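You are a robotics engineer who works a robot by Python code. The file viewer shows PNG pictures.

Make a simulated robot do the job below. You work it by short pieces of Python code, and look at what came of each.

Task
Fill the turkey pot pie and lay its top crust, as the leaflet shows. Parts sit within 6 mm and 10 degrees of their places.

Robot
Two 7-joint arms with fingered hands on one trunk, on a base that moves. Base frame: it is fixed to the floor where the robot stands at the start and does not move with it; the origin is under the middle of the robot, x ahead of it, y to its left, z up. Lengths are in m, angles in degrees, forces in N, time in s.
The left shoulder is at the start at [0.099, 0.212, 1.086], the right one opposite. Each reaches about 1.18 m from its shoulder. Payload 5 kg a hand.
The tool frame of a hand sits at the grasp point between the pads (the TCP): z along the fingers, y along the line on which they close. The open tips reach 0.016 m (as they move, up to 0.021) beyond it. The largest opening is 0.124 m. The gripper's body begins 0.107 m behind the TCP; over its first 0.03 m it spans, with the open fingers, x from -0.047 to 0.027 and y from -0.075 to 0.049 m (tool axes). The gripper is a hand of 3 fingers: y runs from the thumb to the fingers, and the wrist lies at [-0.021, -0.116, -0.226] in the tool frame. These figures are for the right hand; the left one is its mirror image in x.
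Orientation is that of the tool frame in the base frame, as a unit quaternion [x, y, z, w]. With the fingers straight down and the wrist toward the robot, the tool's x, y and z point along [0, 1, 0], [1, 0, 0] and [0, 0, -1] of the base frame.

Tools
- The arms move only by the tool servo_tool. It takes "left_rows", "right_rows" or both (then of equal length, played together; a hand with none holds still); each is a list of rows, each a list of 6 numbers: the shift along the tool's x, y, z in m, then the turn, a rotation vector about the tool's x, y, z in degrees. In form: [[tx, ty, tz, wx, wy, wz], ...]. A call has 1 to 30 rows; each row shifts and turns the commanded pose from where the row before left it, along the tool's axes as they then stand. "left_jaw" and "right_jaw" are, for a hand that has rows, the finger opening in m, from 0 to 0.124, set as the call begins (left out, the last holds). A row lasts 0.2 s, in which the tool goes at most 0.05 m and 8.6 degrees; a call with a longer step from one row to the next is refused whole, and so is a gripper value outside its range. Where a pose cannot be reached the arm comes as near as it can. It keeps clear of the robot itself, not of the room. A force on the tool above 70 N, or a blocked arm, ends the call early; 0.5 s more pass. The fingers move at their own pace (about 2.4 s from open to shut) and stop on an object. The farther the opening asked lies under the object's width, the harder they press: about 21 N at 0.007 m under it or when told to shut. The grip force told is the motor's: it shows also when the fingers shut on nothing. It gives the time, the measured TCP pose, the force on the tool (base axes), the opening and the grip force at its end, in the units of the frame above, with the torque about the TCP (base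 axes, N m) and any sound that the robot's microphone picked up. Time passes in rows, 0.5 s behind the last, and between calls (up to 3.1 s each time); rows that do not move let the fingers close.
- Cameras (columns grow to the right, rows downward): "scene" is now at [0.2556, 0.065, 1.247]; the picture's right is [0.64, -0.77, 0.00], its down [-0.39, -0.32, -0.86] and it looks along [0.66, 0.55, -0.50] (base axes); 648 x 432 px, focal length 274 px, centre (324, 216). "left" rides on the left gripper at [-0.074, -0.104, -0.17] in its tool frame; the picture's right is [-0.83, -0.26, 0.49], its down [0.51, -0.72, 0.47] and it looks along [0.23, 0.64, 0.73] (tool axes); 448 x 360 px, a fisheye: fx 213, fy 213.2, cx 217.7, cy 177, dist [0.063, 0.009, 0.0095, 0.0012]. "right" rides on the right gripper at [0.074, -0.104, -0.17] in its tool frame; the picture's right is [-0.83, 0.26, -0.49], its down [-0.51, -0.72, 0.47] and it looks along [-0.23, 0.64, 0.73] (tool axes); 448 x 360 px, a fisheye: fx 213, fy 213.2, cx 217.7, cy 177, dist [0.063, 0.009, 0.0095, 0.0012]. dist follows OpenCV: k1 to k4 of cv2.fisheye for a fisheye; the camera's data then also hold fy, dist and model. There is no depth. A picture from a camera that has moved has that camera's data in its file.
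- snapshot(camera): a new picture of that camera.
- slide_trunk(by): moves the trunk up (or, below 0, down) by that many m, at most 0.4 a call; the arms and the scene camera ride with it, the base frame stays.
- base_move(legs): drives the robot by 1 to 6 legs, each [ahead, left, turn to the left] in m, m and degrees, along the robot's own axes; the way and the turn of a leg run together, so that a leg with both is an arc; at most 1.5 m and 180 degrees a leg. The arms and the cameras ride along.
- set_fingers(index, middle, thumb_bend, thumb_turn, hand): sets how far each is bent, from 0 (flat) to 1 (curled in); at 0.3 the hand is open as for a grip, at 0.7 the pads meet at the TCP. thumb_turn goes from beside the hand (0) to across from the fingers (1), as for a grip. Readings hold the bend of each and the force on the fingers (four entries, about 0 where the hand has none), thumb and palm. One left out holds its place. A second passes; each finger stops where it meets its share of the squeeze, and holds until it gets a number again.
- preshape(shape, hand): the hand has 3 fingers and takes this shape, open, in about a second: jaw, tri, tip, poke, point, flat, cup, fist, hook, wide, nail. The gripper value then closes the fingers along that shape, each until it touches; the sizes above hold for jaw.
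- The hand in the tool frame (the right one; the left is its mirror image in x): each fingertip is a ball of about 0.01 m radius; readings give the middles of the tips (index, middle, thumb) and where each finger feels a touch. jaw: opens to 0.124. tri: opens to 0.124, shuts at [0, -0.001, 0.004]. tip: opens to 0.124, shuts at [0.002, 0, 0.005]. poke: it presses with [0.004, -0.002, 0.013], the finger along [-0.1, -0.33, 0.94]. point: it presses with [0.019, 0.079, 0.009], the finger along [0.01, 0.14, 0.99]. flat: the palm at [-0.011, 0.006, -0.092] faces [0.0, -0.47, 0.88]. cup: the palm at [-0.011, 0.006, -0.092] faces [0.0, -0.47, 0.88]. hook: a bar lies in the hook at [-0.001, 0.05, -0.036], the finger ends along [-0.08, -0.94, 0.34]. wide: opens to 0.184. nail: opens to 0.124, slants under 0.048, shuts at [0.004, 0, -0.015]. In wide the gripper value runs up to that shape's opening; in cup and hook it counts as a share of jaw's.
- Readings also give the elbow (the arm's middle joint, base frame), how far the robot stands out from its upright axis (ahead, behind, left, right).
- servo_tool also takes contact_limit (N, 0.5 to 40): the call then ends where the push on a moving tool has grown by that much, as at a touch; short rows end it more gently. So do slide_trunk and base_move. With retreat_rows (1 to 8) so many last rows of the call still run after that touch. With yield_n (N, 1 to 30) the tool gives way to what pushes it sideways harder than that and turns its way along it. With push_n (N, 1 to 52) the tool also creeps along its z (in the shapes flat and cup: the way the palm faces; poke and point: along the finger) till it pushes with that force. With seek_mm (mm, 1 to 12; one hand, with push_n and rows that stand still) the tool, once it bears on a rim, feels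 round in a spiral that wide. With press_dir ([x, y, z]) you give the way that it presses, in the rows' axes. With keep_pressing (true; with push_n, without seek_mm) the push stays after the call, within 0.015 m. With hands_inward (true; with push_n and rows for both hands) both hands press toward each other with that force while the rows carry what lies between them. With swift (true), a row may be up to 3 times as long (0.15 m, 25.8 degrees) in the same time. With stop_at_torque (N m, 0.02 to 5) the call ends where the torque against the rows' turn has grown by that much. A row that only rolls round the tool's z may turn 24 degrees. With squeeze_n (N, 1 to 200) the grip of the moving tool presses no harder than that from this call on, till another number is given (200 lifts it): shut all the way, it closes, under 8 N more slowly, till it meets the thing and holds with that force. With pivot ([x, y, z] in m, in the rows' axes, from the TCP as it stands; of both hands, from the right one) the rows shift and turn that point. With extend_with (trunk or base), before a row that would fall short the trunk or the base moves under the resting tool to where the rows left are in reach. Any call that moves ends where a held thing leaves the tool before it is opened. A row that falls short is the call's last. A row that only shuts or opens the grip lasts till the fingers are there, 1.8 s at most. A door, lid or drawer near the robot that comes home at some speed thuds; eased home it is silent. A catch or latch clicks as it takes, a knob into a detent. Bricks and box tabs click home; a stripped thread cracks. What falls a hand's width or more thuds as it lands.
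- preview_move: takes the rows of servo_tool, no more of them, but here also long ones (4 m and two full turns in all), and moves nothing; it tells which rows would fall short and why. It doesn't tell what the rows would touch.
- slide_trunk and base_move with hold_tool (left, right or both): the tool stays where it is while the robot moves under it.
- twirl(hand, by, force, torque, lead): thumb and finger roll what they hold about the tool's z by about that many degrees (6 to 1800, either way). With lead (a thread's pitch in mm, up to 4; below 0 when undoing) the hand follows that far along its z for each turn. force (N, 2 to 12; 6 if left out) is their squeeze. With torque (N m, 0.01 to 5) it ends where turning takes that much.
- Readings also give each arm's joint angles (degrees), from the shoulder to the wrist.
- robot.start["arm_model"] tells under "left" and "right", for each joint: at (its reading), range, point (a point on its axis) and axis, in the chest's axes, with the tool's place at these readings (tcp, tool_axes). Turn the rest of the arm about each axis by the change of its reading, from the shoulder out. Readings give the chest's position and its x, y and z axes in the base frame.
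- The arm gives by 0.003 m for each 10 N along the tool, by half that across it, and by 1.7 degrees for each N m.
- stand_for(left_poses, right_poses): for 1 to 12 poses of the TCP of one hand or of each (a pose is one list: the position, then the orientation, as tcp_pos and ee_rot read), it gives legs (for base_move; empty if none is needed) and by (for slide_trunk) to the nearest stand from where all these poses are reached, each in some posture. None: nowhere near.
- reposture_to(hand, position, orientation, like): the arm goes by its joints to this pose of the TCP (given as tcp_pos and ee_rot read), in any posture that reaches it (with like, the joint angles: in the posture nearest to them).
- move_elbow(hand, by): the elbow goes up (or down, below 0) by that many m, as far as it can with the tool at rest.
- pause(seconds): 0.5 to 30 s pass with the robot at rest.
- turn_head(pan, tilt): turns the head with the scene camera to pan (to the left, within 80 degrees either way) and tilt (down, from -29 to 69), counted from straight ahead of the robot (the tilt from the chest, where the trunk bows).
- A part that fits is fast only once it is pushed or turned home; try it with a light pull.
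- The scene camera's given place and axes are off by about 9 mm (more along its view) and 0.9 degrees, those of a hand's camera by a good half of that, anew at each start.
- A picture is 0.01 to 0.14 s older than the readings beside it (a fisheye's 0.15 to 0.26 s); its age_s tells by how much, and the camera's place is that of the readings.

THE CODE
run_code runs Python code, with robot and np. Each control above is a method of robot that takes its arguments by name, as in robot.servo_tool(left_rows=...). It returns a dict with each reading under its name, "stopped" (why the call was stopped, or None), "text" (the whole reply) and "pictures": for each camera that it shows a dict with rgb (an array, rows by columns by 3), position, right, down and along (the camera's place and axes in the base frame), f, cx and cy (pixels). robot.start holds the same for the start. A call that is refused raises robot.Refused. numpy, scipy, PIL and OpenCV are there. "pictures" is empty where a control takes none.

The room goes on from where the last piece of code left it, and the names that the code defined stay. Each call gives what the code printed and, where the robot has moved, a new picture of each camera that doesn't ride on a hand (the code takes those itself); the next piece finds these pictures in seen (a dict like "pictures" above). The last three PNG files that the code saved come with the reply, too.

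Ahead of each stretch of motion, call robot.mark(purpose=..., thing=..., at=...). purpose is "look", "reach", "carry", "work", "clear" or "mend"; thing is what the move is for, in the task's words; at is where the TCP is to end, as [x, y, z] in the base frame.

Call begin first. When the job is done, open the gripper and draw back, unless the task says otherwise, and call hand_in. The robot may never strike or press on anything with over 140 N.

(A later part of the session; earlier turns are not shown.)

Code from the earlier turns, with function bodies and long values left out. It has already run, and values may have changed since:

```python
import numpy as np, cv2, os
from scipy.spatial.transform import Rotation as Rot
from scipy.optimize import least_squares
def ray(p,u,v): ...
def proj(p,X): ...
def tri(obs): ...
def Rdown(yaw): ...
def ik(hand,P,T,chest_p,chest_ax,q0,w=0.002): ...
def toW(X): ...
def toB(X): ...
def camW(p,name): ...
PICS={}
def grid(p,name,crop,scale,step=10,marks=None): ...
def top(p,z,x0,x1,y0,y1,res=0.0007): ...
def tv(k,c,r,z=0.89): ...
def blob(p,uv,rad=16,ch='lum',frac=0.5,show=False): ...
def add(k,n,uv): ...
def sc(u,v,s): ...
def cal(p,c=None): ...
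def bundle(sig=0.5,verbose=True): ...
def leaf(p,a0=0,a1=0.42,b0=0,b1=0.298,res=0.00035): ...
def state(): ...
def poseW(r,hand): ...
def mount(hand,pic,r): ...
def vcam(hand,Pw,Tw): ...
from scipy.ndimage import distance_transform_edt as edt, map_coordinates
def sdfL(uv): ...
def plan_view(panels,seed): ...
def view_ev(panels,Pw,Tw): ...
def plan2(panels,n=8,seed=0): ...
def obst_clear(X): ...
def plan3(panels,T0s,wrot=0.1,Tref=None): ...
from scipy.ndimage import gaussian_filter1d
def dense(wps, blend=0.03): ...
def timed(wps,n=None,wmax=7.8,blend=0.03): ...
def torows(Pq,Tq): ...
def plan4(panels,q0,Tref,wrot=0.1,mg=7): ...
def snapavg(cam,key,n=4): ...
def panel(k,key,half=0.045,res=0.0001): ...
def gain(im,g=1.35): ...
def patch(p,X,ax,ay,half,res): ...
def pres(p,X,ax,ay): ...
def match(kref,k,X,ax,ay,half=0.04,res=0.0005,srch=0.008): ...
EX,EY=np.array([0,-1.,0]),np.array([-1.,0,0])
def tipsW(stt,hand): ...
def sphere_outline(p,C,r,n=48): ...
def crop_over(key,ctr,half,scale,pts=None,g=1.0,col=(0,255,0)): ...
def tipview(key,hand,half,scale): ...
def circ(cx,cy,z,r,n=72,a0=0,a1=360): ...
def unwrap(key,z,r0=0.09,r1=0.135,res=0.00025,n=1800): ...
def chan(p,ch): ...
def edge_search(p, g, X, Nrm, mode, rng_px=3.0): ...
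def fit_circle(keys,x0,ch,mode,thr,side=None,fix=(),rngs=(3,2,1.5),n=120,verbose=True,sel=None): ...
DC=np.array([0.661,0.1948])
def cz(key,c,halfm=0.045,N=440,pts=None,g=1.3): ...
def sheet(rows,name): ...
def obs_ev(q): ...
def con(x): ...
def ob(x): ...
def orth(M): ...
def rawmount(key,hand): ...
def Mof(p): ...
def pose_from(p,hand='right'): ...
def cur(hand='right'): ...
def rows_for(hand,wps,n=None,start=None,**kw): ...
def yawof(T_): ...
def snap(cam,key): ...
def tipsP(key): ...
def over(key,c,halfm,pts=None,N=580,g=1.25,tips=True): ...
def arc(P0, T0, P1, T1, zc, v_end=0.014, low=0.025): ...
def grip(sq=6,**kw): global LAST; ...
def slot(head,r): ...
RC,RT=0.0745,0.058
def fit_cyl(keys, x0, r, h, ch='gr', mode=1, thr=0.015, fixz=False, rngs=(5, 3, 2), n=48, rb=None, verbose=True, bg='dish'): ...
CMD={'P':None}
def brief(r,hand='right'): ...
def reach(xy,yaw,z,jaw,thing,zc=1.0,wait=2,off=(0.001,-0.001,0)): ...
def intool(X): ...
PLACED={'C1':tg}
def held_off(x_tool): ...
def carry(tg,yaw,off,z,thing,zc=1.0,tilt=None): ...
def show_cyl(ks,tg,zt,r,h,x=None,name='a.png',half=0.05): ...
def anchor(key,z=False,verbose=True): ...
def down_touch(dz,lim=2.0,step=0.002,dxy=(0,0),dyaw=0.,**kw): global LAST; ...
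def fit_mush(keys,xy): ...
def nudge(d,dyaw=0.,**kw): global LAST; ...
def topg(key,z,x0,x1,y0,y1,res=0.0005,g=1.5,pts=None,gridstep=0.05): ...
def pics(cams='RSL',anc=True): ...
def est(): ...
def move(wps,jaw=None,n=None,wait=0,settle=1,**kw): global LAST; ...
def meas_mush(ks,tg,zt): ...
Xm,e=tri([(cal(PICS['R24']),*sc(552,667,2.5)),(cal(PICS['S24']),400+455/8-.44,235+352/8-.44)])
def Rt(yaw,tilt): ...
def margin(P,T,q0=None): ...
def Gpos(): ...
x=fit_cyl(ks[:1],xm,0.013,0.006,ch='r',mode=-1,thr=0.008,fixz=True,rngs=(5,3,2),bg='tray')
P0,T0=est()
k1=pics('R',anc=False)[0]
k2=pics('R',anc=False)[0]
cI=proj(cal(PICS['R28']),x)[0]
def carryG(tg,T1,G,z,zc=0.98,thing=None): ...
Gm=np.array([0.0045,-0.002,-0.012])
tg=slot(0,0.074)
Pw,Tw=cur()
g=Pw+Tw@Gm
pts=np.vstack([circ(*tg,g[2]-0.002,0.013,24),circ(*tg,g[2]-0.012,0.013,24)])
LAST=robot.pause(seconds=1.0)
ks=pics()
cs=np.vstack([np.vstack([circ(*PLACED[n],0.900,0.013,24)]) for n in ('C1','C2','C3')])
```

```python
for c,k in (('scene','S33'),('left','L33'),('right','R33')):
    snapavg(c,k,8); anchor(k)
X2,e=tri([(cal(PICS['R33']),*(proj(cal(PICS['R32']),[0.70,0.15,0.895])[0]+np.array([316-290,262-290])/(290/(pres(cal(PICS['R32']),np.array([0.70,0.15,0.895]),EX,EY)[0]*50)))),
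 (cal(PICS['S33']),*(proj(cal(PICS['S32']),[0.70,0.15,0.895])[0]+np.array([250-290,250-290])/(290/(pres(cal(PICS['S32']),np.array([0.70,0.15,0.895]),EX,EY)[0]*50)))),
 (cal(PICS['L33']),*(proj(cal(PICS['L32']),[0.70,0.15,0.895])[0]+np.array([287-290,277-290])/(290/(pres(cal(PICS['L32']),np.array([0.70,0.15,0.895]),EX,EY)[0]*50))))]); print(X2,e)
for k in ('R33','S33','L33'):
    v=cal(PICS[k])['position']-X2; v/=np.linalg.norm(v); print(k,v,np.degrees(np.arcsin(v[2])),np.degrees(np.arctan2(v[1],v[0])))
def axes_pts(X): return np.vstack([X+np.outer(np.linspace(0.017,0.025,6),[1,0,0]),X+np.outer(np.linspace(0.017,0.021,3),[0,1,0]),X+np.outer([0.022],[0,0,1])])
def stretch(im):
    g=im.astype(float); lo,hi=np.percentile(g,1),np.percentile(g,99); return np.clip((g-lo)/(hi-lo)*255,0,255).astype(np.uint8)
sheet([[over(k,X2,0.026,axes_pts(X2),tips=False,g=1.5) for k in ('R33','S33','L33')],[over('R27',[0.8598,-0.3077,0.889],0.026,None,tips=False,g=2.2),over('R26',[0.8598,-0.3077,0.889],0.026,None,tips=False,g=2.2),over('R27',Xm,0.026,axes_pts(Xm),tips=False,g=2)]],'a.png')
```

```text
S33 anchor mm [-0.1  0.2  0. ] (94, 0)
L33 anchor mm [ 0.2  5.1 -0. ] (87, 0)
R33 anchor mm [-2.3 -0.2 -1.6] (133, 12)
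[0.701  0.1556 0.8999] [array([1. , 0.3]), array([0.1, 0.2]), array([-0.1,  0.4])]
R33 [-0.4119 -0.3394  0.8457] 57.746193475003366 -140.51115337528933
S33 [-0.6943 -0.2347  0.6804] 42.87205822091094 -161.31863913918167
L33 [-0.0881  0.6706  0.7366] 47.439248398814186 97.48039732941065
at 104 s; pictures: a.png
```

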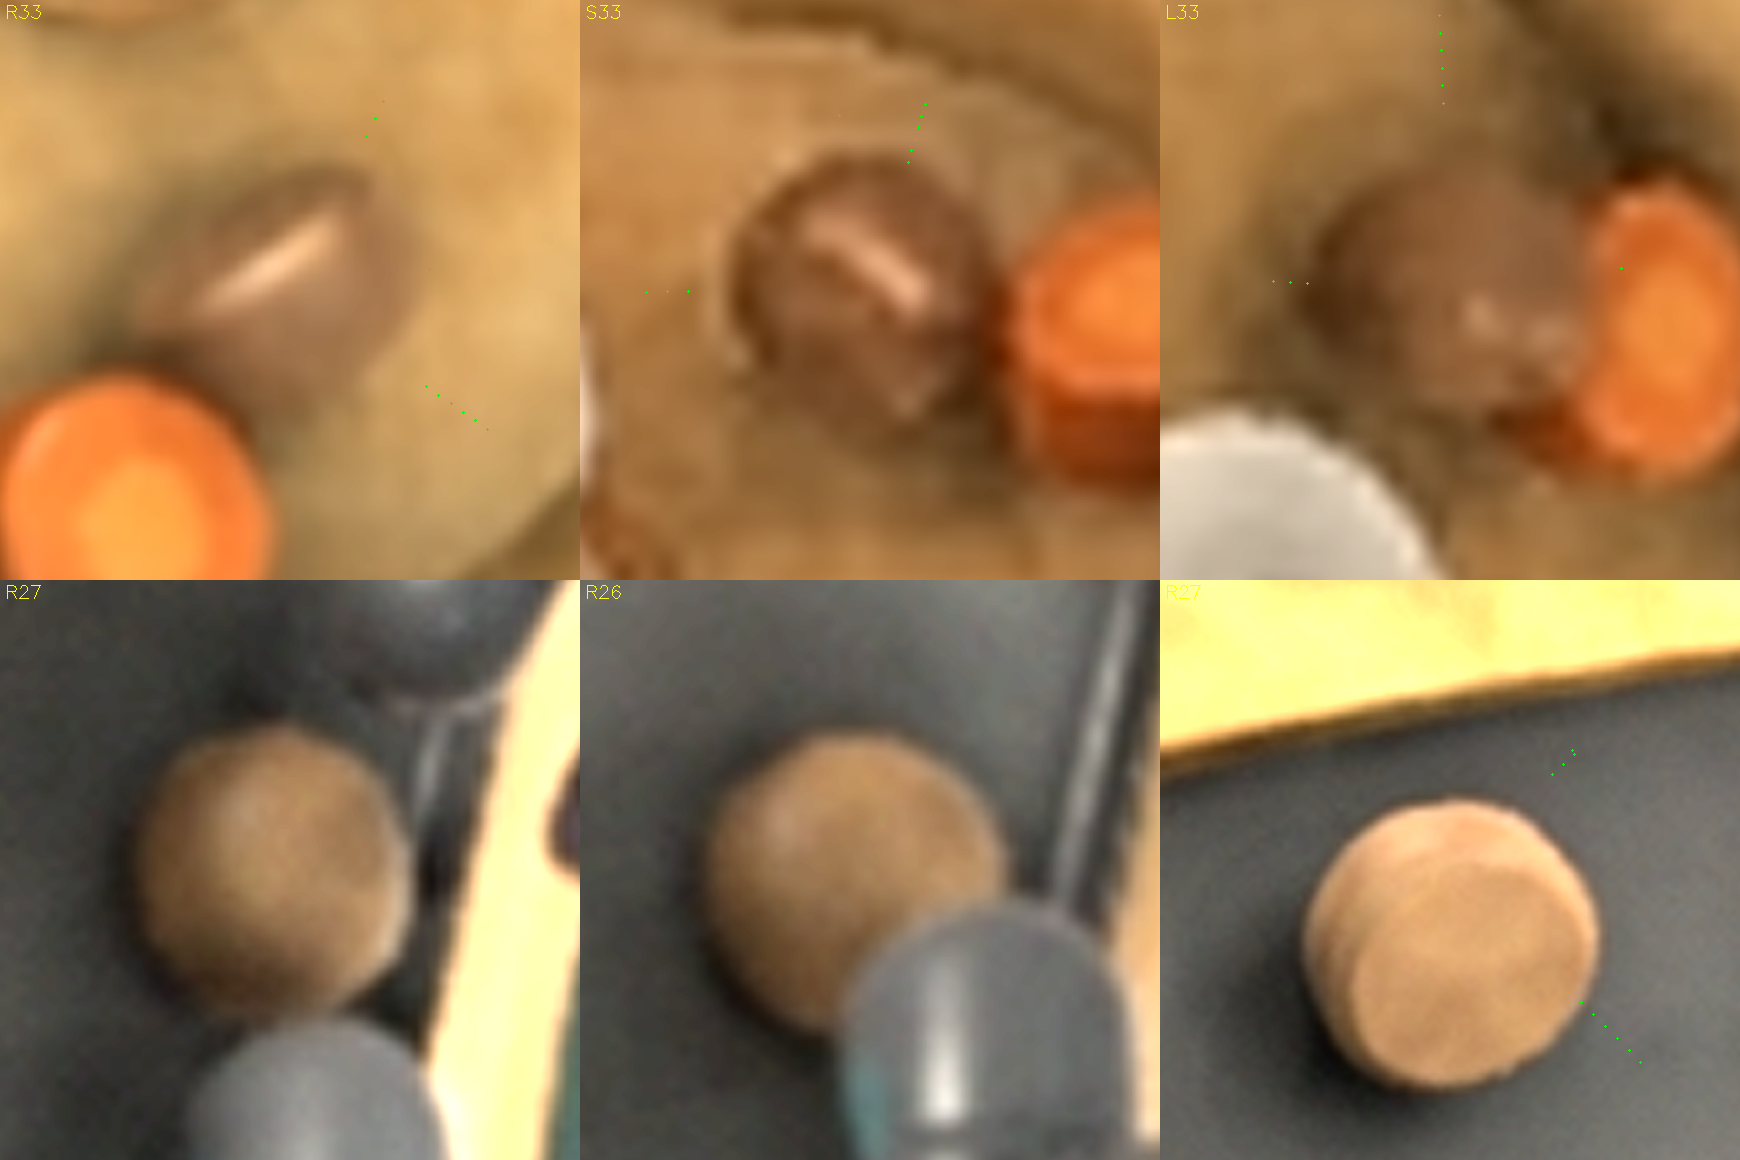

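```python
from scipy.spatial import ConvexHull
PZ=np.array([0,0.2,0.4,0.6,0.8,1.0])
def mush_pts(prof,B,az,el,n=40):
    # B: centre of base, (az,el): axis base->top
    a=np.array([np.cos(np.radians(el))*np.cos(np.radians(az)),np.cos(np.radians(el))*np.sin(np.radians(az)),np.sin(np.radians(el))])
    u=np.array([-np.sin(np.radians(az)),np.cos(np.radians(az)),0]); w=np.cross(a,u); t=np.linspace(0,2*np.pi,n,endpoint=False)
    ring=np.cos(t)[:,None]*u+np.sin(t)[:,None]*w
    return np.concatenate([B+a*z*prof[6]+r_*ring for r_,z in zip(prof[:6],PZ)])
DIRS=np.stack([np.cos(np.arange(36)*np.pi/18),np.sin(np.arange(36)*np.pi/18)],1)
def support(p,X): 
    uv=proj(p,X); s=uv@DIRS.T; i=s.argmax(0); return s.max(0),uv[i]
def sil_obs(p,X,g,mode,rg,thr,occ):
    s,uv=support(p,X); ts=np.arange(-rg-1,rg+1.01,0.2); Q=uv[:,None]+ts[None,:,None]*DIRS[:,None]
    pr=map_coordinates(g,[Q[...,1],Q[...,0]],order=3,mode='nearest'); d=gaussian_filter1d(pr,2.5,axis=1,order=1)[:,5:-5]*mode*5; ts=ts[5:-5]
    i=d.argmax(1); ok=(i>0)&(i<len(ts)-1)&(d.max(1)>thr); q=uv+ts[i][:,None]*DIRS
    return s+ts[i],ok&occ(p,q)
smp=lambda g,Q:map_coordinates(g,[Q[:,1],Q[:,0]],order=1,mode='nearest')
def rb(p): im=p['rgb'].astype(np.float32); return (im[...,0]-im[...,2])/(im.mean(2)+25)
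def occ_tray(p,q): return (smp(rb(p),q+3*DIRS)<0.25)
prof=np.array([.0115,.013,.013,.012,.010,.006,.015])
views={'up':['R27','R26'],'f':['R27','R26','R24','S25']}
ps={'up':np.array([0.8598,-0.3077,0.882,0,90.]),'f':np.array([0.730,-0.325,0.898,132,-48.])}
for it,rg in enumerate((5,4,3,2,2)):
    D=[]
    for m in views:
        for k in views[m]:
            p=cal(PICS[k]); s,ok=sil_obs(p,mush_pts(prof,ps[m][:3],*ps[m][3:]),rb(p),-1,rg if k[0]=='R' else 2,0.015,occ_tray); D.append((m,k,p,s,ok))
    def f(y,split=False):
        pr=y[:7]; P_={'up':np.r_[y[7:10],0,90],'f':y[10:15]}; o=[]
        for j,(m,k,p,s,ok) in enumerate(D):
            o.append((support(p,mush_pts(pr,P_[m][:3],*P_[m][3:]))[0]-s+DIRS@y[15+2*j:17+2*j])[ok])
        if split: return o
        return np.concatenate(o+[y[15:]/1.0*0.5,np.diff(pr[:6],2)/0.004*0.5,(pr-[.0115,.013,.013,.012,.010,.006,.015])/0.002*0.5,[(y[9]-0.882)/0.001]])
    r_=least_squares(f,np.r_[prof,ps['up'][:3],ps['f'],np.zeros(2*len(D))],loss='soft_l1',f_scale=0.5,x_scale=np.r_[[.001]*13,5,5,[1]*2*len(D)],diff_step=1e-4)
    prof=r_.x[:7]; ps['up'][:3]=r_.x[7:10]; ps['f']=r_.x[10:15]
print(prof*1000,ps,r_.x[15:].round(1),[(d[1],len(e),np.abs(e).mean().round(2)) for d,e in zip(D,f(r_.x,True))]); print('lowest',mush_pts(prof,ps['f'][:3],*ps['f'][3:])[:,2].min())
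def mush_show(k,pose,g=1.8,half=0.026):
    X=mush_pts(prof,pose[:3],*pose[3:]); p=cal(PICS[k]); uv=proj(p,X); i=(uv@DIRS.T).argmax(0)
    return over(k,X.mean(0),half,np.vstack([X[i],X[:40:2]]),tips=False,g=g)
m1=np.r_[X2+0.007*np.array([-0.829,0.559,0]),-34,0]
sheet([[mush_show('R27',ps['up']),mush_show('R27',ps['f']),mush_show('R24',ps['f'])],[mush_show(k,m1,1.5) for k in ('R33','S33','L33')]],'a.png')
```

```text
[12.2059 13.6349 13.8817 13.1301 12.5375  8.1309 14.6106] {'up': array([ 0.8594, -0.3084,  0.8818,  0.    , 90.    ]), 'f': array([  0.7319,  -0.3244,   0.8965, 122.1486, -51.432 ])} [-0.2 -0.2 -0.7  0.5  0.1  0.5 -1.2 -0.4 -0.3 -0.4  0.2  0.3] [('R27', 35, np.float64(0.65)), ('R26', 32, np.float64(0.48)), ('R27', 35, np.float64(0.36)), ('R26', 25, np.float64(0.41)), ('R24', 36, np.float64(0.22)), ('S25', 29, np.float64(0.46))]
lowest 0.879499093500459
at 104 s; pictures: a.png
```

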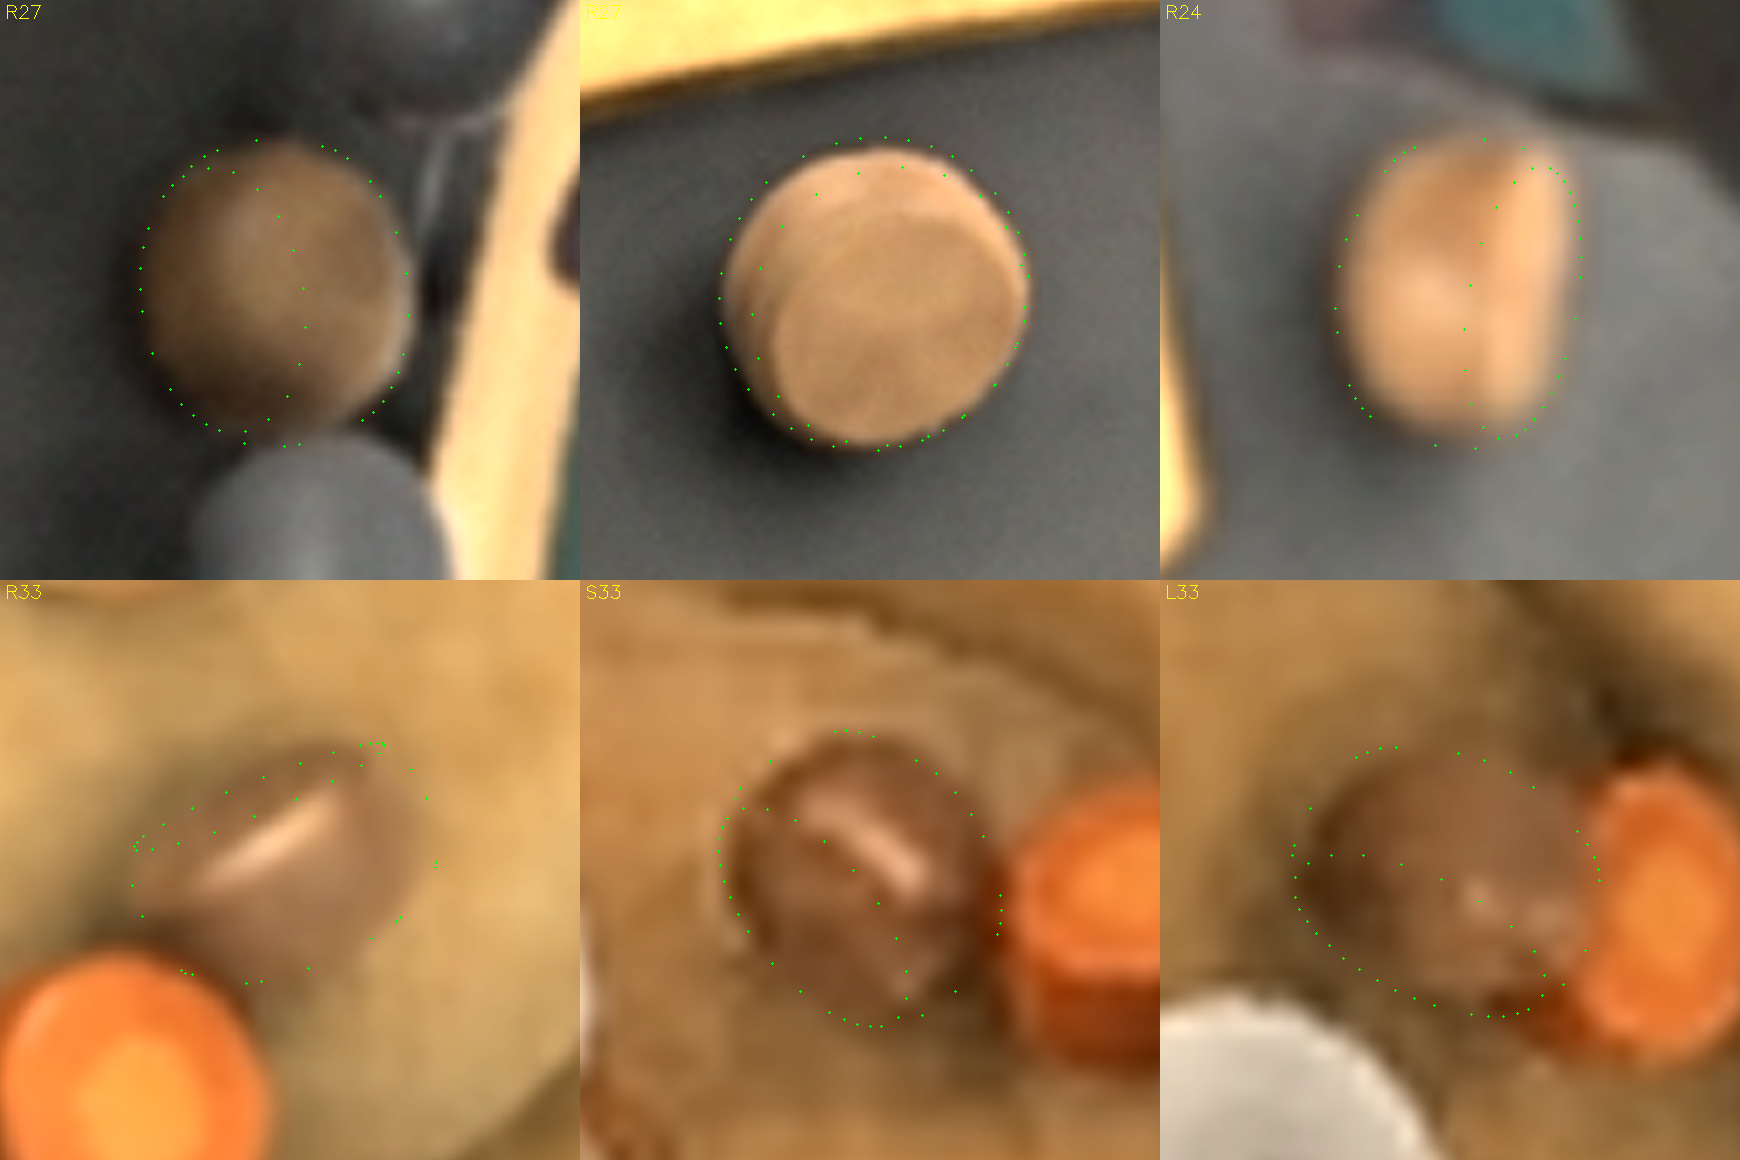

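```python
def crop_px(key,c,halfm,uv,N=580):
    p=cal(PICS[key]); s=pres(p,np.array(c,float),EX,EY)[0]*1000*halfm
    return proj(p,np.array(c,float))[0]+(np.array(uv,float)-N/2)/(N/2/s)
def on_tool_x(key,uv,xt):
    p=cal(PICS[key]); Pw,Tw=PICS[key]['pose']; o=Tw.T@(p['position']-Pw); d=Tw.T@ray(p,*uv); return o+d*(xt-o[0])/d[0]
def tool_side(key,xt,y0=-0.09,y1=0.09,z0=-0.11,z1=0.025,res=0.00025,g=1.8):
    p=cal(PICS[key]); Pw,Tw=PICS[key]['pose']
    Y,Z=np.meshgrid(np.arange(y1,y0,-res),np.arange(z0,z1,res)); X=Pw+xt*Tw[:,0]+Y[...,None]*Tw[:,1]+Z[...,None]*Tw[:,2]
    uv=proj(p,X.reshape(-1,3)).reshape(Y.shape+(2,)).astype(np.float32); im=gain(cv2.remap(np.ascontiguousarray(p['rgb']),uv[...,0],uv[...,1],cv2.INTER_CUBIC),g)
    for y in np.arange(-0.08,0.081,0.02):
        for z in np.arange(-0.1,0.021,0.02): cv2.drawMarker(im,(int((y1-y)/res),int((z-z0)/res)),(0,255,255) if abs(y)>1e-6 or abs(z)>1e-6 else (255,0,0),0,7,1)
    for t in PICS[key]['state']['right_fingertips']: cv2.circle(im,(int((y1-t[1])/res),int((t[2]-z0)/res)),3,(0,255,0),-1)
    cv2.putText(im,key+' w=%.3f'%PICS[key]['state']['right_grip_width'],(5,18),0,0.6,(255,255,0),1); return im
sheet([[tool_side('S15',0.008),tool_side('L12',0.008)],[tool_side('S14',0.008),tool_side('S26',0.012)]],'a.png')
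```

```text
at 104 s; pictures: a.png
```

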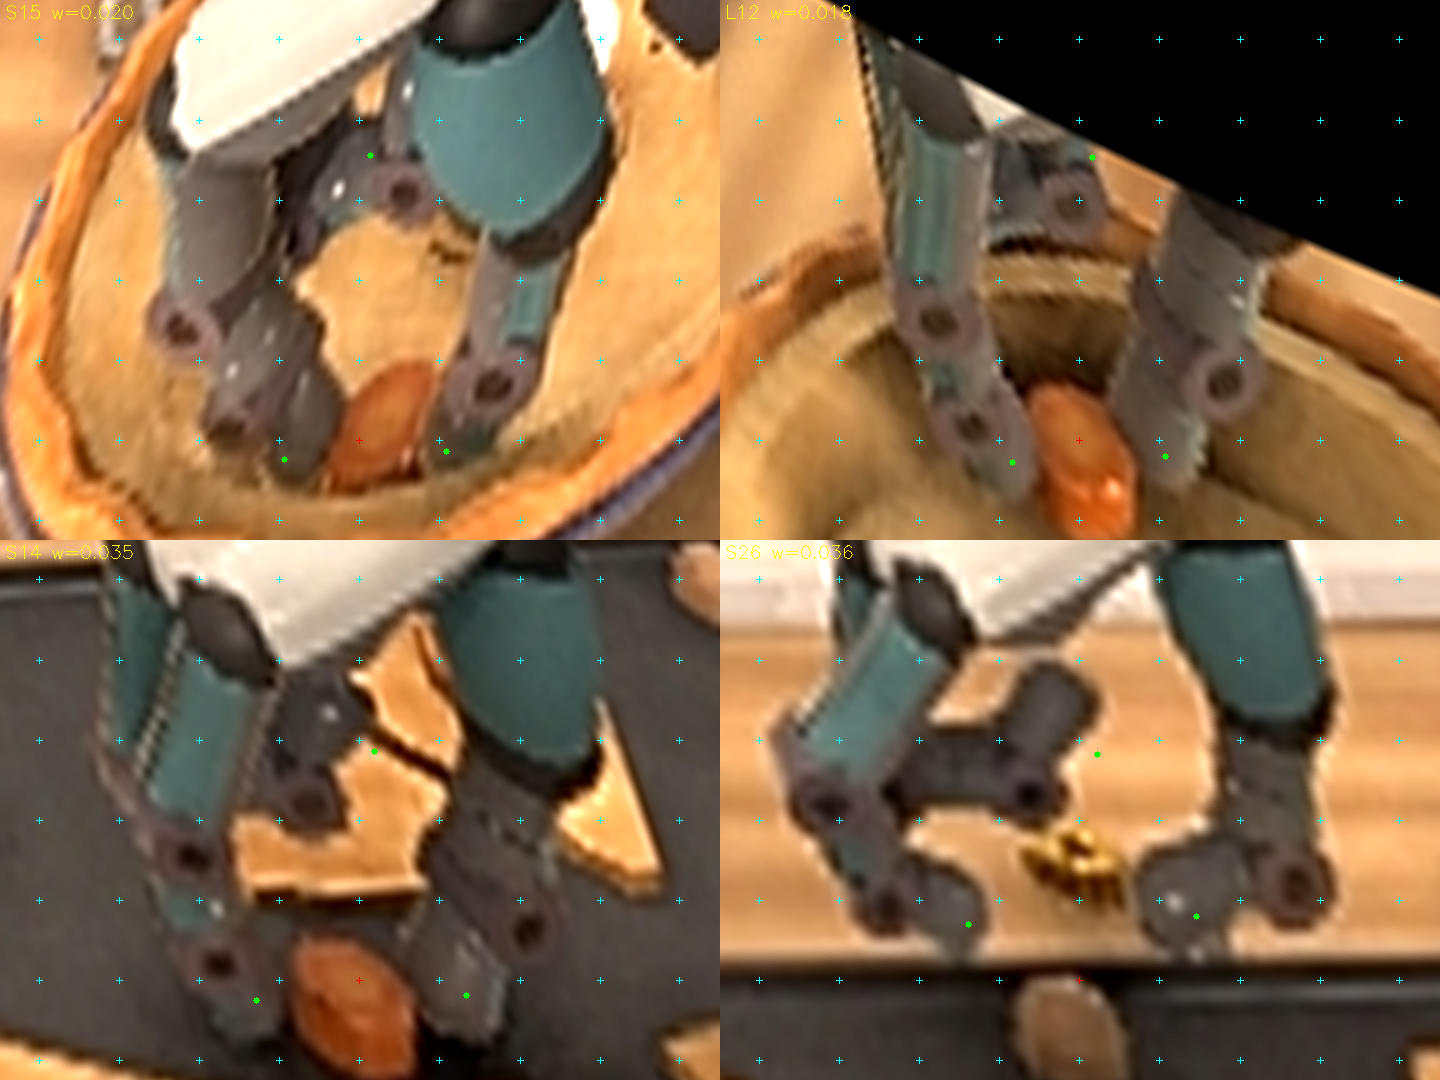

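```python
ZF=0.8895; ZT=0.883   # dish floor and tray floor in the hand's own heights
def hand_model(w,shape='tip'):
    d=(w-0.02)/2
    if shape=='tip':
        I=[(.001,.0215+d,.012,.005),(.001,.019+d,.005,.0078),(.001,.029+.85*d,-.003,.009),(.002,.040+.35*d,-.029,.0095),(.005,.040,-.075,.012)]
        Th=[(0,-.024-d,.0095,.006),(0,-.0215-d,.004,.0095),(0,-.035-d,-.014,.0115),(0,-.04-.4*d,-.055,.014),(.005,-.04,-.09,.022)]
    else:
        I=[(.005,.016+d,-.008,.005),(.005,.019+d,-.014,.0078),(.005,.040+d,-.019,.009),(.005,.056+.8*d,-.044,.0095),(.005,.036,-.085,.012)]
        Th=[(.004,-.020-d,-.010,.006),(.004,-.022-d,-.016,.0095),(.004,-.046-d,-.023,.0115),(.004,-.045-.5*d,-.065,.014),(.005,-.04,-.095,.022)]
    M=[(-.012,-.003,-.068,.009),(-.014,.008,-.045,.009),(-.016,.045,-.042,.0095),(-.02,.048,-.085,.012)]
    ch=[I,Th,M]+[[(x_,-.05,-.105,.018),(x_,.035,-.10,.018)] for x_ in(-.02,.013)]+[[(-.01,-.02,-.13,.036),(-.021,-.116,-.226,.06)],[(.03,-.08,-.17,.015),(.074,-.104,-.17,.025)]]
    return np.concatenate([np.linspace(c[i],c[i+1],6) for c in map(np.array,ch) for i in range(len(c)-1)])
def sd_poly(rz,poly):
    poly=np.array(poly); d=np.full(len(rz),9.); inside=np.zeros(len(rz),bool)
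    for a,b in zip(poly,np.roll(poly,-1,0)):
        e=b-a; t=np.clip((rz-a)@e/(e@e),0,1); d=np.minimum(d,np.linalg.norm(rz-a-t[:,None]*e,axis=1))
        if abs(e[1])>1e-12: inside^=((a[1]>rz[:,1])!=(b[1]>rz[:,1]))&(rz[:,0]<a[0]+(rz[:,1]-a[1])*e[0]/e[1])
    return np.where(inside,-d,d)
WALL=[(.090,-.01),(.090,0),(.099,.031),(.111,.031),(.112,.040),(.124,.040),(.125,.028),(.11,-.01)]
FUN=[(-.01,-.01),(.030,-.01),(.030,.003),(.024,.003),(.021,.028),(.025,.032),(.009,.032),(.009,.064),(-.01,.064)]
def cylp(r,h): return [(-.01,-.01),(r,-.01),(r,h),(-.01,h)]
MUS=[(-.01,-.01),(.013,-.01),(.013,.007),(.0113,.0115),(.007,.015),(-.01,.015)]
INDISH={n:(PLACED[n],cylp(.013,.0125)) for n in ('C1','C2','C3')}
def clear(P,T,H,detail=False,floor=True):
    X=H[:,:3]@T.T+P; r=H[:,3]; z=X[:,2]-ZF; rr_=np.linalg.norm(X[:,:2]-DC,axis=1); rz=np.stack([rr_,z],1)
    o={'wall':(sd_poly(rz,WALL)-r).min(),'funnel':(sd_poly(rz,FUN)-r).min()}
    if floor: o['floor']=(z-r).min()+0.002
    for n,(c,pl) in INDISH.items(): o[n]=(sd_poly(np.stack([np.linalg.norm(X[:,:2]-c,axis=1),z],1),pl)-r).min()
    return {k:round(v*1000,1) for k,v in o.items()} if detail else min(o.values())
def Rxy(yaw,ty,tx): return Rdown(yaw)@Rot.from_euler('y',-ty,degrees=True).as_matrix()@Rot.from_euler('x',tx,degrees=True).as_matrix()
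GT=np.array([0.001,-0.001,0.005]); Cm=np.r_[X2[:2],ZF+0.013]
for yaw in (15,22,28,34):
    print(yaw,[(ty,clear(Cm-Rxy(yaw,ty,0)@GT,Rxy(yaw,ty,0),hand_model(0.027),True)) for ty in (-15,-25,-35)])
for r_ in (0.055,0.062,0.070):
  for yaw in (70,90,110):
    print(r_,yaw,[(ty,round(1000*clear(np.r_[slot(0,r_),ZF+0.014]-Rxy(yaw,ty,0)@GT,Rxy(yaw,ty,0),hand_model(0.028)),1)) for ty in (10,15,20,25,30,35)])
```

```text
15 [(-15, {'wall': np.float64(4.7), 'funnel': np.float64(12.8), 'floor': np.float64(3.2), 'C1': np.float64(4.5), 'C2': np.float64(74.2), 'C3': np.float64(80.1)}), (-25, {'wall': np.float64(-1.1), 'funnel': np.float64(12.2), 'floor': np.float64(3.7), 'C1': np.float64(4.4), 'C2': np.float64(76.3), 'C3': np.float64(80.0)}), (-35, {'wall': np.float64(-7.8), 'funnel': np.float64(11.5), 'floor': np.float64(4.3), 'C1': np.float64(4.3), 'C2': np.float64(78.0), 'C3': np.float64(78.9)})]
22 [(-15, {'wall': np.float64(6.1), 'funnel': np.float64(15.5), 'floor': np.float64(3.2), 'C1': np.float64(1.9), 'C2': np.float64(78.2), 'C3': np.float64(77.2)}), (-25, {'wall': np.float64(-0.9), 'funnel': np.float64(15.2), 'floor': np.float64(3.7), 'C1': np.float64(1.8), 'C2': np.float64(80.5), 'C3': np.float64(76.8)}), (-35, {'wall': np.float64(-7.8), 'funnel': np.float64(14.6), 'floor': np.float64(4.3), 'C1': np.float64(1.7), 'C2': np.float64(82.0), 'C3': np.float64(75.8)})]
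28 [(-15, {'wall': np.float64(7.0), 'funnel': np.float64(17.8), 'floor': np.float64(3.2), 'C1': np.float64(-0.4), 'C2': np.float64(81.9), 'C3': np.float64(74.3)}), (-25, {'wall': np.float64(-0.5), 'funnel': np.float64(17.8), 'floor': np.float64(3.7), 'C1': np.float64(-0.5), 'C2': np.float64(83.9), 'C3': np.float64(74.2)}), (-35, {'wall': np.float64(-7.8), 'funnel': np.float64(17.3), 'floor': np.float64(4.3), 'C1': np.float64(-0.6), 'C2': np.float64(84.2), 'C3': np.float64(73.2)})]
34 [(-15, {'wall': np.float64(8.2), 'funnel': np.float64(20.1), 'floor': np.float64(3.2), 'C1': np.float64(-2.7), 'C2': np.float64(85.5), 'C3': np.float64(70.9)}), (-25, {'wall': np.float64(0.4), 'funnel': np.float64(20.1), 'floor': np.float64(3.7), 'C1': np.float64(-2.8), 'C2': np.float64(86.8), 'C3': np.float64(71.7)}), (-35, {'wall': np.float64(-7.7), 'funnel': np.float64(19.9), 'floor': np.float64(4.3), 'C1': np.float64(-2.9), 'C2': np.float64(86.6), 'C3': np.float64(70.7)})]
0.055 70 [(10, np.float64(4.1)), (15, np.float64(4.2)), (20, np.float64(4.4)), (25, np.float64(4.7)), (30, np.float64(4.0)), (35, np.float64(-0.2))]
0.055 90 [(10, np.float64(4.1)), (15, np.float64(4.2)), (20, np.float64(4.4)), (25, np.float64(4.7)), (30, np.float64(4.9)), (35, np.float64(5.3))]
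0.055 110 [(10, np.float64(4.1)), (15, np.float64(4.2)), (20, np.float64(4.4)), (25, np.float64(4.7)), (30, np.float64(4.9)), (35, np.float64(4.6))]
0.062 70 [(10, np.float64(4.1)), (15, np.float64(4.2)), (20, np.float64(4.4)), (25, np.float64(4.7)), (30, np.float64(4.9)), (35, np.float64(0.6))]
0.062 90 [(10, np.float64(4.1)), (15, np.float64(4.2)), (20, np.float64(4.4)), (25, np.float64(4.7)), (30, np.float64(4.9)), (35, np.float64(5.3))]
0.062 110 [(10, np.float64(4.1)), (15, np.float64(4.2)), (20, np.float64(4.4)), (25, np.float64(4.7)), (30, np.float64(4.9)), (35, np.float64(5.3))]
0.07 70 [(10, np.float64(0.7)), (15, np.float64(1.2)), (20, np.float64(1.6)), (25, np.float64(1.7)), (30, np.float64(1.3)), (35, np.float64(1.0))]
0.07 90 [(10, np.float64(4.1)), (15, np.float64(4.2)), (20, np.float64(4.4)), (25, np.float64(4.7)), (30, np.float64(4.9)), (35, np.float64(5.3))]
0.07 110 [(10, np.float64(-1.1)), (15, np.float64(-0.0)), (20, np.float64(0.9)), (25, np.float64(1.3)), (30, np.float64(1.1)), (35, np.float64(1.0))]
at 104 s; pictures: none, as the robot has not moved
```

```python
prof=np.array([.0113,.0129,.0131,.0124,.0113,.007,.0146])
a1=np.array([np.cos(np.radians(-34)),np.sin(np.radians(-34)),0]); Tpick=Rxy(21,-19,0); at=Tpick.T@a1
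MP=(mush_pts(prof,Cm-0.007*a1,-34,0)-Cm)@Tpick
H28=hand_model(0.028); rng=np.random.default_rng(0); res=[]
def ev(v):
    hd,r_,yaw,ty,tx,dz=v; T_=Rxy(yaw,ty,tx); a=T_@at; low=-(MP@T_.T)[:,2].min()
    C=np.r_[slot(hd,r_),ZF+low+dz]; d=clear(C-T_@GT,T_,H28,True)
    return np.degrees(np.arccos(a[2])),min(d['wall']-2,d['funnel']-6,d['floor']-0.5,d['C1']-3,d['C2']-3,d['C3']-3),d,C,T_
for hd0 in (0,):
  for t in range(40):
    v=np.array([hd0+rng.uniform(-20,20),rng.uniform(.05,.07),rng.uniform(0,150),rng.uniform(10,35),0,0.002]); best=None
    sc_=np.array([5,.003,8,5,3,.0005]); lo=[hd0-25,.048,-20,0,-20,0]; hi=[hd0+25,.075,160,60,20,.004]
    for i in range(350):
        w=np.clip(v+rng.normal(0,1,6)*sc_*(1 if i<200 else .35),lo,hi); e=ev(w); c=e[0]-10*min(e[1],0)
        if best is None or c<best: best=c; v=w
    res.append((best,v))
res.sort(key=lambda a:a[0]); seen_=[]
for c,v in res:
    if all(abs(v[2]-y)>15 for y in seen_):
        seen_.append(v[2]); e=ev(v); print(round(c,1),v.round(3),round(e[0],1),{k:float(x_) for k,x_ in e[2].items()},margin(e[3]-e[4]@GT,e[4]))
```

```text
29.3 [ 14.522   0.059  93.286  47.14  -20.      0.004] 29.3 {'wall': 15.2, 'funnel': 6.3, 'floor': 3.1, 'C1': 12.7, 'C2': 57.1, 'C3': 9.3} (37, [84, 25, -67, 107, 54, -36, -45])
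31.7 [ -1.834   0.061  63.86   42.101 -19.963   0.004] 31.7 {'wall': 14.6, 'funnel': 6.0, 'floor': 2.5, 'C1': 3.5, 'C2': 56.6, 'C3': 25.0} (31, [85, 21, -71, 113, 14, -57, 3])
45.9 [ 25.      0.062 -20.     21.165 -20.      0.004] 45.9 {'wall': 2.0, 'funnel': 7.1, 'floor': 0.5, 'C1': 73.0, 'C2': 76.4, 'C3': 7.5} (9, [127, -11, -112, 85, 53, -106, 104])
at 104 s; pictures: none, as the robot has not moved
```

```python
def check(wps,w0,w1,wait=0,shape='tip',n=None):
    rows,Pq,Tq=rows_for('right',wps,start=est(),n=n); out=[]
    for i,(P_,T_) in enumerate(zip(Pq,Tq)):
        t=0.2*(i+wait); w=max(w1,w0-0.04*t) if w1<w0 else w1
        out.append(clear(P_,T_,hand_model(w,shape),True))
    print('rows',len(rows),{k:float(min(o[k] for o in out)) for k in out[0]})
for v in ([8,.060,88,36,-18,.003],[8,.060,88,40,-18,.003],[5,.062,85,38,-15,.003]):
    e=ev(np.array(v,float)); print(v,round(e[0],1),{k:float(x_) for k,x_ in e[2].items()})
robot.mark(purpose='mend',thing='the dropped mushroom',at=toB(Cm-Tpick@GT).tolist())
LAST=robot.preshape(shape='tip',hand='right'); brief(LAST)
Pp=Cm-Tpick@GT
wps=[(Pp+[0,0,0.065],Tpick,0.02,0.02),(Pp+[0,0,0.016],Tpick,0.012)]
check(wps,0.124,0.027)
move(wps,jaw=0.027,squeeze_n=3)
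ks=pics()
m1=np.r_[X2+0.007*np.array([-0.829,0.559,0]),-34,0]; X=mush_pts(prof,m1[:3],*m1[3:])
sheet([[over(k,X2+[0,0,0.01],0.055,X[::3],g=1.5) for k in ks]],'a.png'); print('G',(cur()[0]+cur()[1]@GT).round(4),Cm)
```

```text
[8, 0.06, 88, 36, -18, 0.003] 36.5 {'wall': 16.0, 'funnel': 12.7, 'floor': 1.7, 'C1': 11.3, 'C2': 76.9, 'C3': 14.9}
[8, 0.06, 88, 40, -18, 0.003] 34.1 {'wall': 15.5, 'funnel': 9.1, 'floor': 2.1, 'C1': 10.6, 'C2': 69.8, 'C3': 13.8}
[5, 0.062, 85, 38, -15, 0.003] 37.2 {'wall': 14.9, 'funnel': 9.9, 'floor': 3.1, 'C1': 10.9, 'C2': 73.8, 'C3': 16.4}
t 104.4 stop  P [0.7495 0.1731 0.9765] rd [0.7501 0.1735 0.9754] yaw 87.8 F [ 0.4  0.4 -0.1] w 0.1097 ff [0.0, 0.0, 0.0, 0.0, 0.1, 0.0] q [118, 22, -88, 99, 72, -51, -14]
    ['right_fingertips: [[-0.0001, 0.0674, 0.0038], [-0.013, -0.0039, -0.0576], [0.0004, -0.0703, 0.0036]]']
rows 16 {'wall': 12.6, 'funnel': 17.8, 'floor': 19.4, 'C1': 11.2, 'C2': 82.8, 'C3': 73.0}
rows 17 t 109.2 stop  P [0.7024 0.1527 0.9236] rd [0.7028 0.1522 0.9235] yaw 21.0 F [-0.3 -0.1 -0.6] w 0.0272 ff [0.0, 0.0, 0.1, 0.0, 0.1, 0.0] q [104, 27, -80, 108, 53, -63, 68]
    ['right_fingertips: [[0.0015, 0.0225, 0.0059], [-0.0131, -0.0042, -0.0565], [0.0014, -0.024, 0.0041]]']
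    err mm [-0.5 -0.8  0.7] deg [-0.02  0.06 -0.02]
R33 anchor mm [ 0.7 -0.1 -0.8] (135, 0)
G [0.7005 0.1547 0.9192] [0.701  0.1556 0.9025]
at 109 s; pictures: scene, a.png
```

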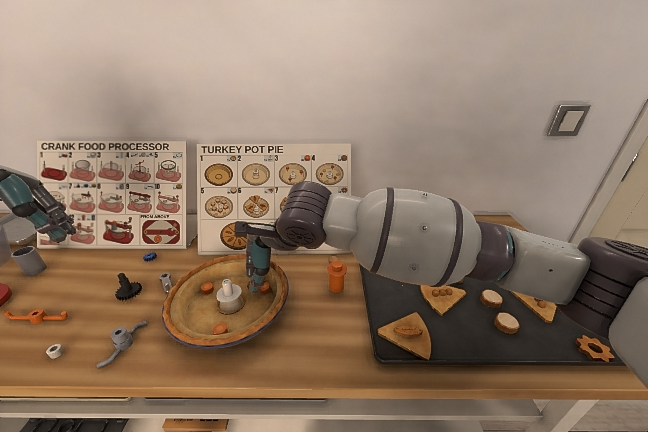

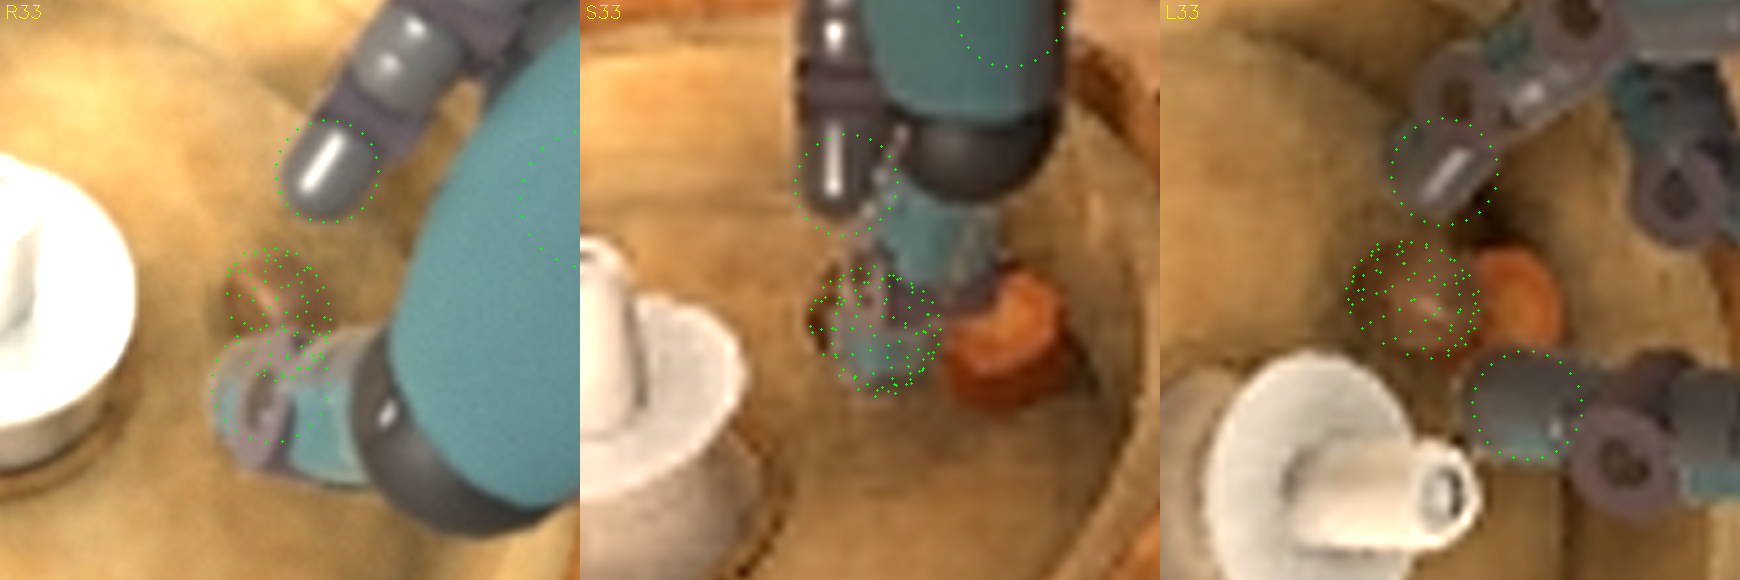

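```python
down_touch(0.0165,step=0.0035,lim=2.0,dxy=(0.0002,0.0006))
grip(3)
ks=pics()
sheet([[over(k,X2+[0,0,0.0],0.045,None,g=1.7,tips=False) for k in ks],[over(k,X2+[0,0,0.0],0.045,np.vstack([X[:40:2],X[80:120:2],circ(*PLACED['C1'],0.900,0.013,24)]),g=1.7,tips=False) for k in ks]],'a.png'); print('G',(cur()[0]+cur()[1]@GT).round(4),Cm)
```

```text
t 111.0 stop stopped in row 5 (right hand): the force on the tool changed P [0.7035 0.1549 0.9083] rd [0.7035 0.155  0.9086] yaw 21.1 F [ 0.3 -0.1  0.8] w 0.027 ff [0.1, 0.1, 0.0, 0.0, 0.6, 0.0] q [103, 27, -80, 107, 52, -63, 68]
    ['right_fingertips: [[0.0015, 0.0225, 0.0059], [-0.0131, -0.0042, -0.0565], [-0.0007, -0.0238, 0.005]]', 'right_touch: [-, -, [-0.0082, -0.0252, 0.0152]]']
t 112.0 stop  P [0.7035 0.1549 0.908 ] rd [0.7033 0.155  0.9083] yaw 21.1 F [-0.9  0.5  1.1] w 0.0142 ff [2.5, 0.1, 0.1, 0.0, 2.4, 0.1] q [103, 27, -80, 107, 52, -63, 68]
    ['right_mean force: [-0.02, -0.17, 1.03]', 'right_fingertips: [[0.0013, 0.0153, 0.0052], [-0.0128, -0.0039, -0.0579], [0.0006, -0.0171, 0.0042]]', 'right_touch: [[0.0011, 0.008, 0.0035], -, [-0.0014, -0.0097, 0.0052]]']
R34 anchor mm [-0.7 -1.2  0.3] (134, 0)
G [0.7016 0.157  0.9036] [0.701  0.1556 0.9025]
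at 112 s; pictures: scene, a.png
```

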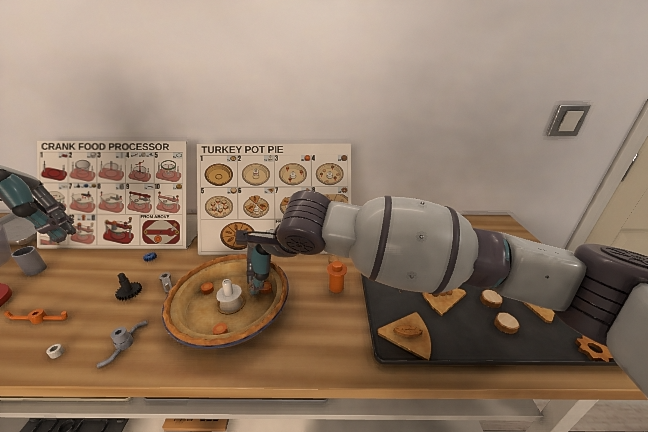

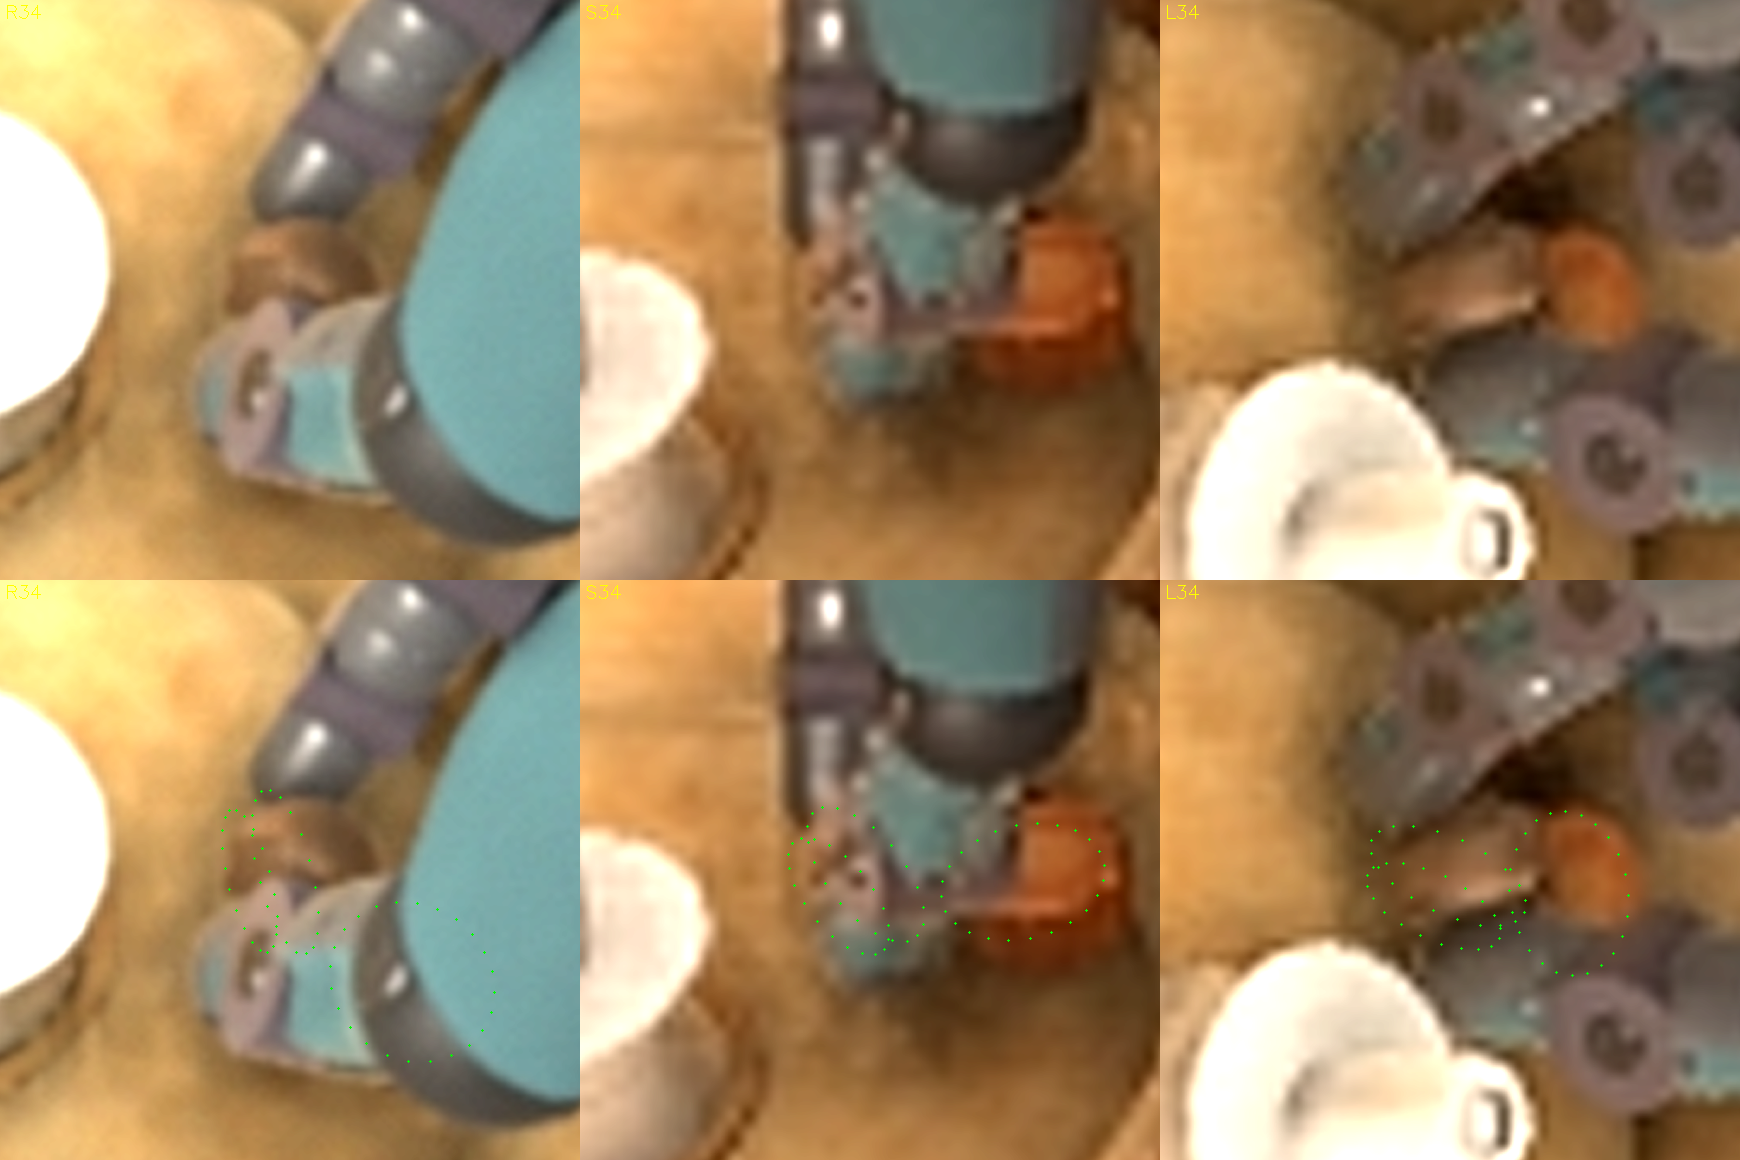

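```python
FP=np.array([0.685,-0.16])
for y1 in (-45,-30,-15,0):
    print(y1,margin(np.r_[FP,0.90],Rt(y1,0)),margin(np.r_[FP,0.90],Rt(y1,-19)),'band',margin(np.r_[FP,0.897],Rt(y1+90,-50)))
for nm,xy,yaw,tl in (('s0',slot(0,RC),90,30),('s240',slot(240,RC),-30,20),('s240',slot(240,RC),-25,0)):
    T_=Rt(yaw,tl); P_=np.r_[xy,ZF+0.013]-T_@GT; print(nm,margin(P_,T_),{k:float(v) for k,v in clear(P_,T_,hand_model(0.028),True).items()})
P0,T0=est(); move([(P0+[0,0.003,0.02],T0,0.008)],squeeze_n=4,settle=0)
ks=pics(); g=cur()[0]+cur()[1]@GT
sheet([[over(k,g-[0,0,0.008],0.05,circ(*PLACED['C1'],0.900,0.013,24),g=1.7,tips=False) for k in ks]],'a.png')
```

```text
-45 (16, [124, 42, -105, 119, 56, -99, 123]) (16, [105, 51, -86, 128, 37, -95, 126]) band (42, [72, 47, -40, 91, 112, -73, -4])
-30 (21, [118, 47, -97, 122, 48, -94, 107]) (16, [96, 56, -76, 128, 36, -84, 108]) band (32, [82, 44, -51, 82, 121, -83, -16])
-15 (20, [111, 51, -89, 124, 44, -87, 90]) (17, [92, 59, -71, 127, 41, -72, 91]) band (22, [92, 40, -63, 73, 127, -93, -28])
0 (20, [103, 54, -81, 124, 45, -79, 72]) (21, [88, 61, -65, 123, 50, -63, 70]) band (14, [101, 35, -77, 65, 132, -101, -40])
s0 (42, [99, 20, -76, 102, 54, -57, -18]) {'wall': 4.2, 'funnel': 17.7, 'floor': 3.9, 'C1': 19.8, 'C2': 95.1, 'C3': 21.5}
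s240 (15, [135, -2, -114, 98, 82, -100, 120]) {'wall': 4.6, 'funnel': 30.8, 'floor': 3.4, 'C1': 24.0, 'C2': 22.4, 'C3': 113.0}
s240 (20, [129, 10, -107, 112, 63, -95, 129]) {'wall': -0.1, 'funnel': 39.5, 'floor': 3.0, 'C1': 25.5, 'C2': 29.8, 'C3': 127.9}
rows 3 t 113.0 stop  P [0.7048 0.1571 0.9289] rd [0.7033 0.1559 0.928 ] yaw 21.1 F [0.2 0.2 0.3] w 0.0103 ff [4.6, 0.0, 0.1, 0.1, 4.3, 0.0] q [104, 27, -79, 108, 54, -64, 68]
    ['right_fingertips: [[0.0031, 0.0161, 0.0064], [-0.0123, -0.0041, -0.0665], [0.0006, -0.0171, 0.0042]]', 'right_touch: [[0.0013, 0.008, 0.0051], -, [-0.0023, -0.0083, 0.0033]]']
    err mm [ 1.7 -0.1  0.8] deg [-0.04 -0.03  0.11]
R35 anchor mm [-1.5 -1.1 -4.4] (134, 0)
at 113 s; pictures: scene, a.png
```

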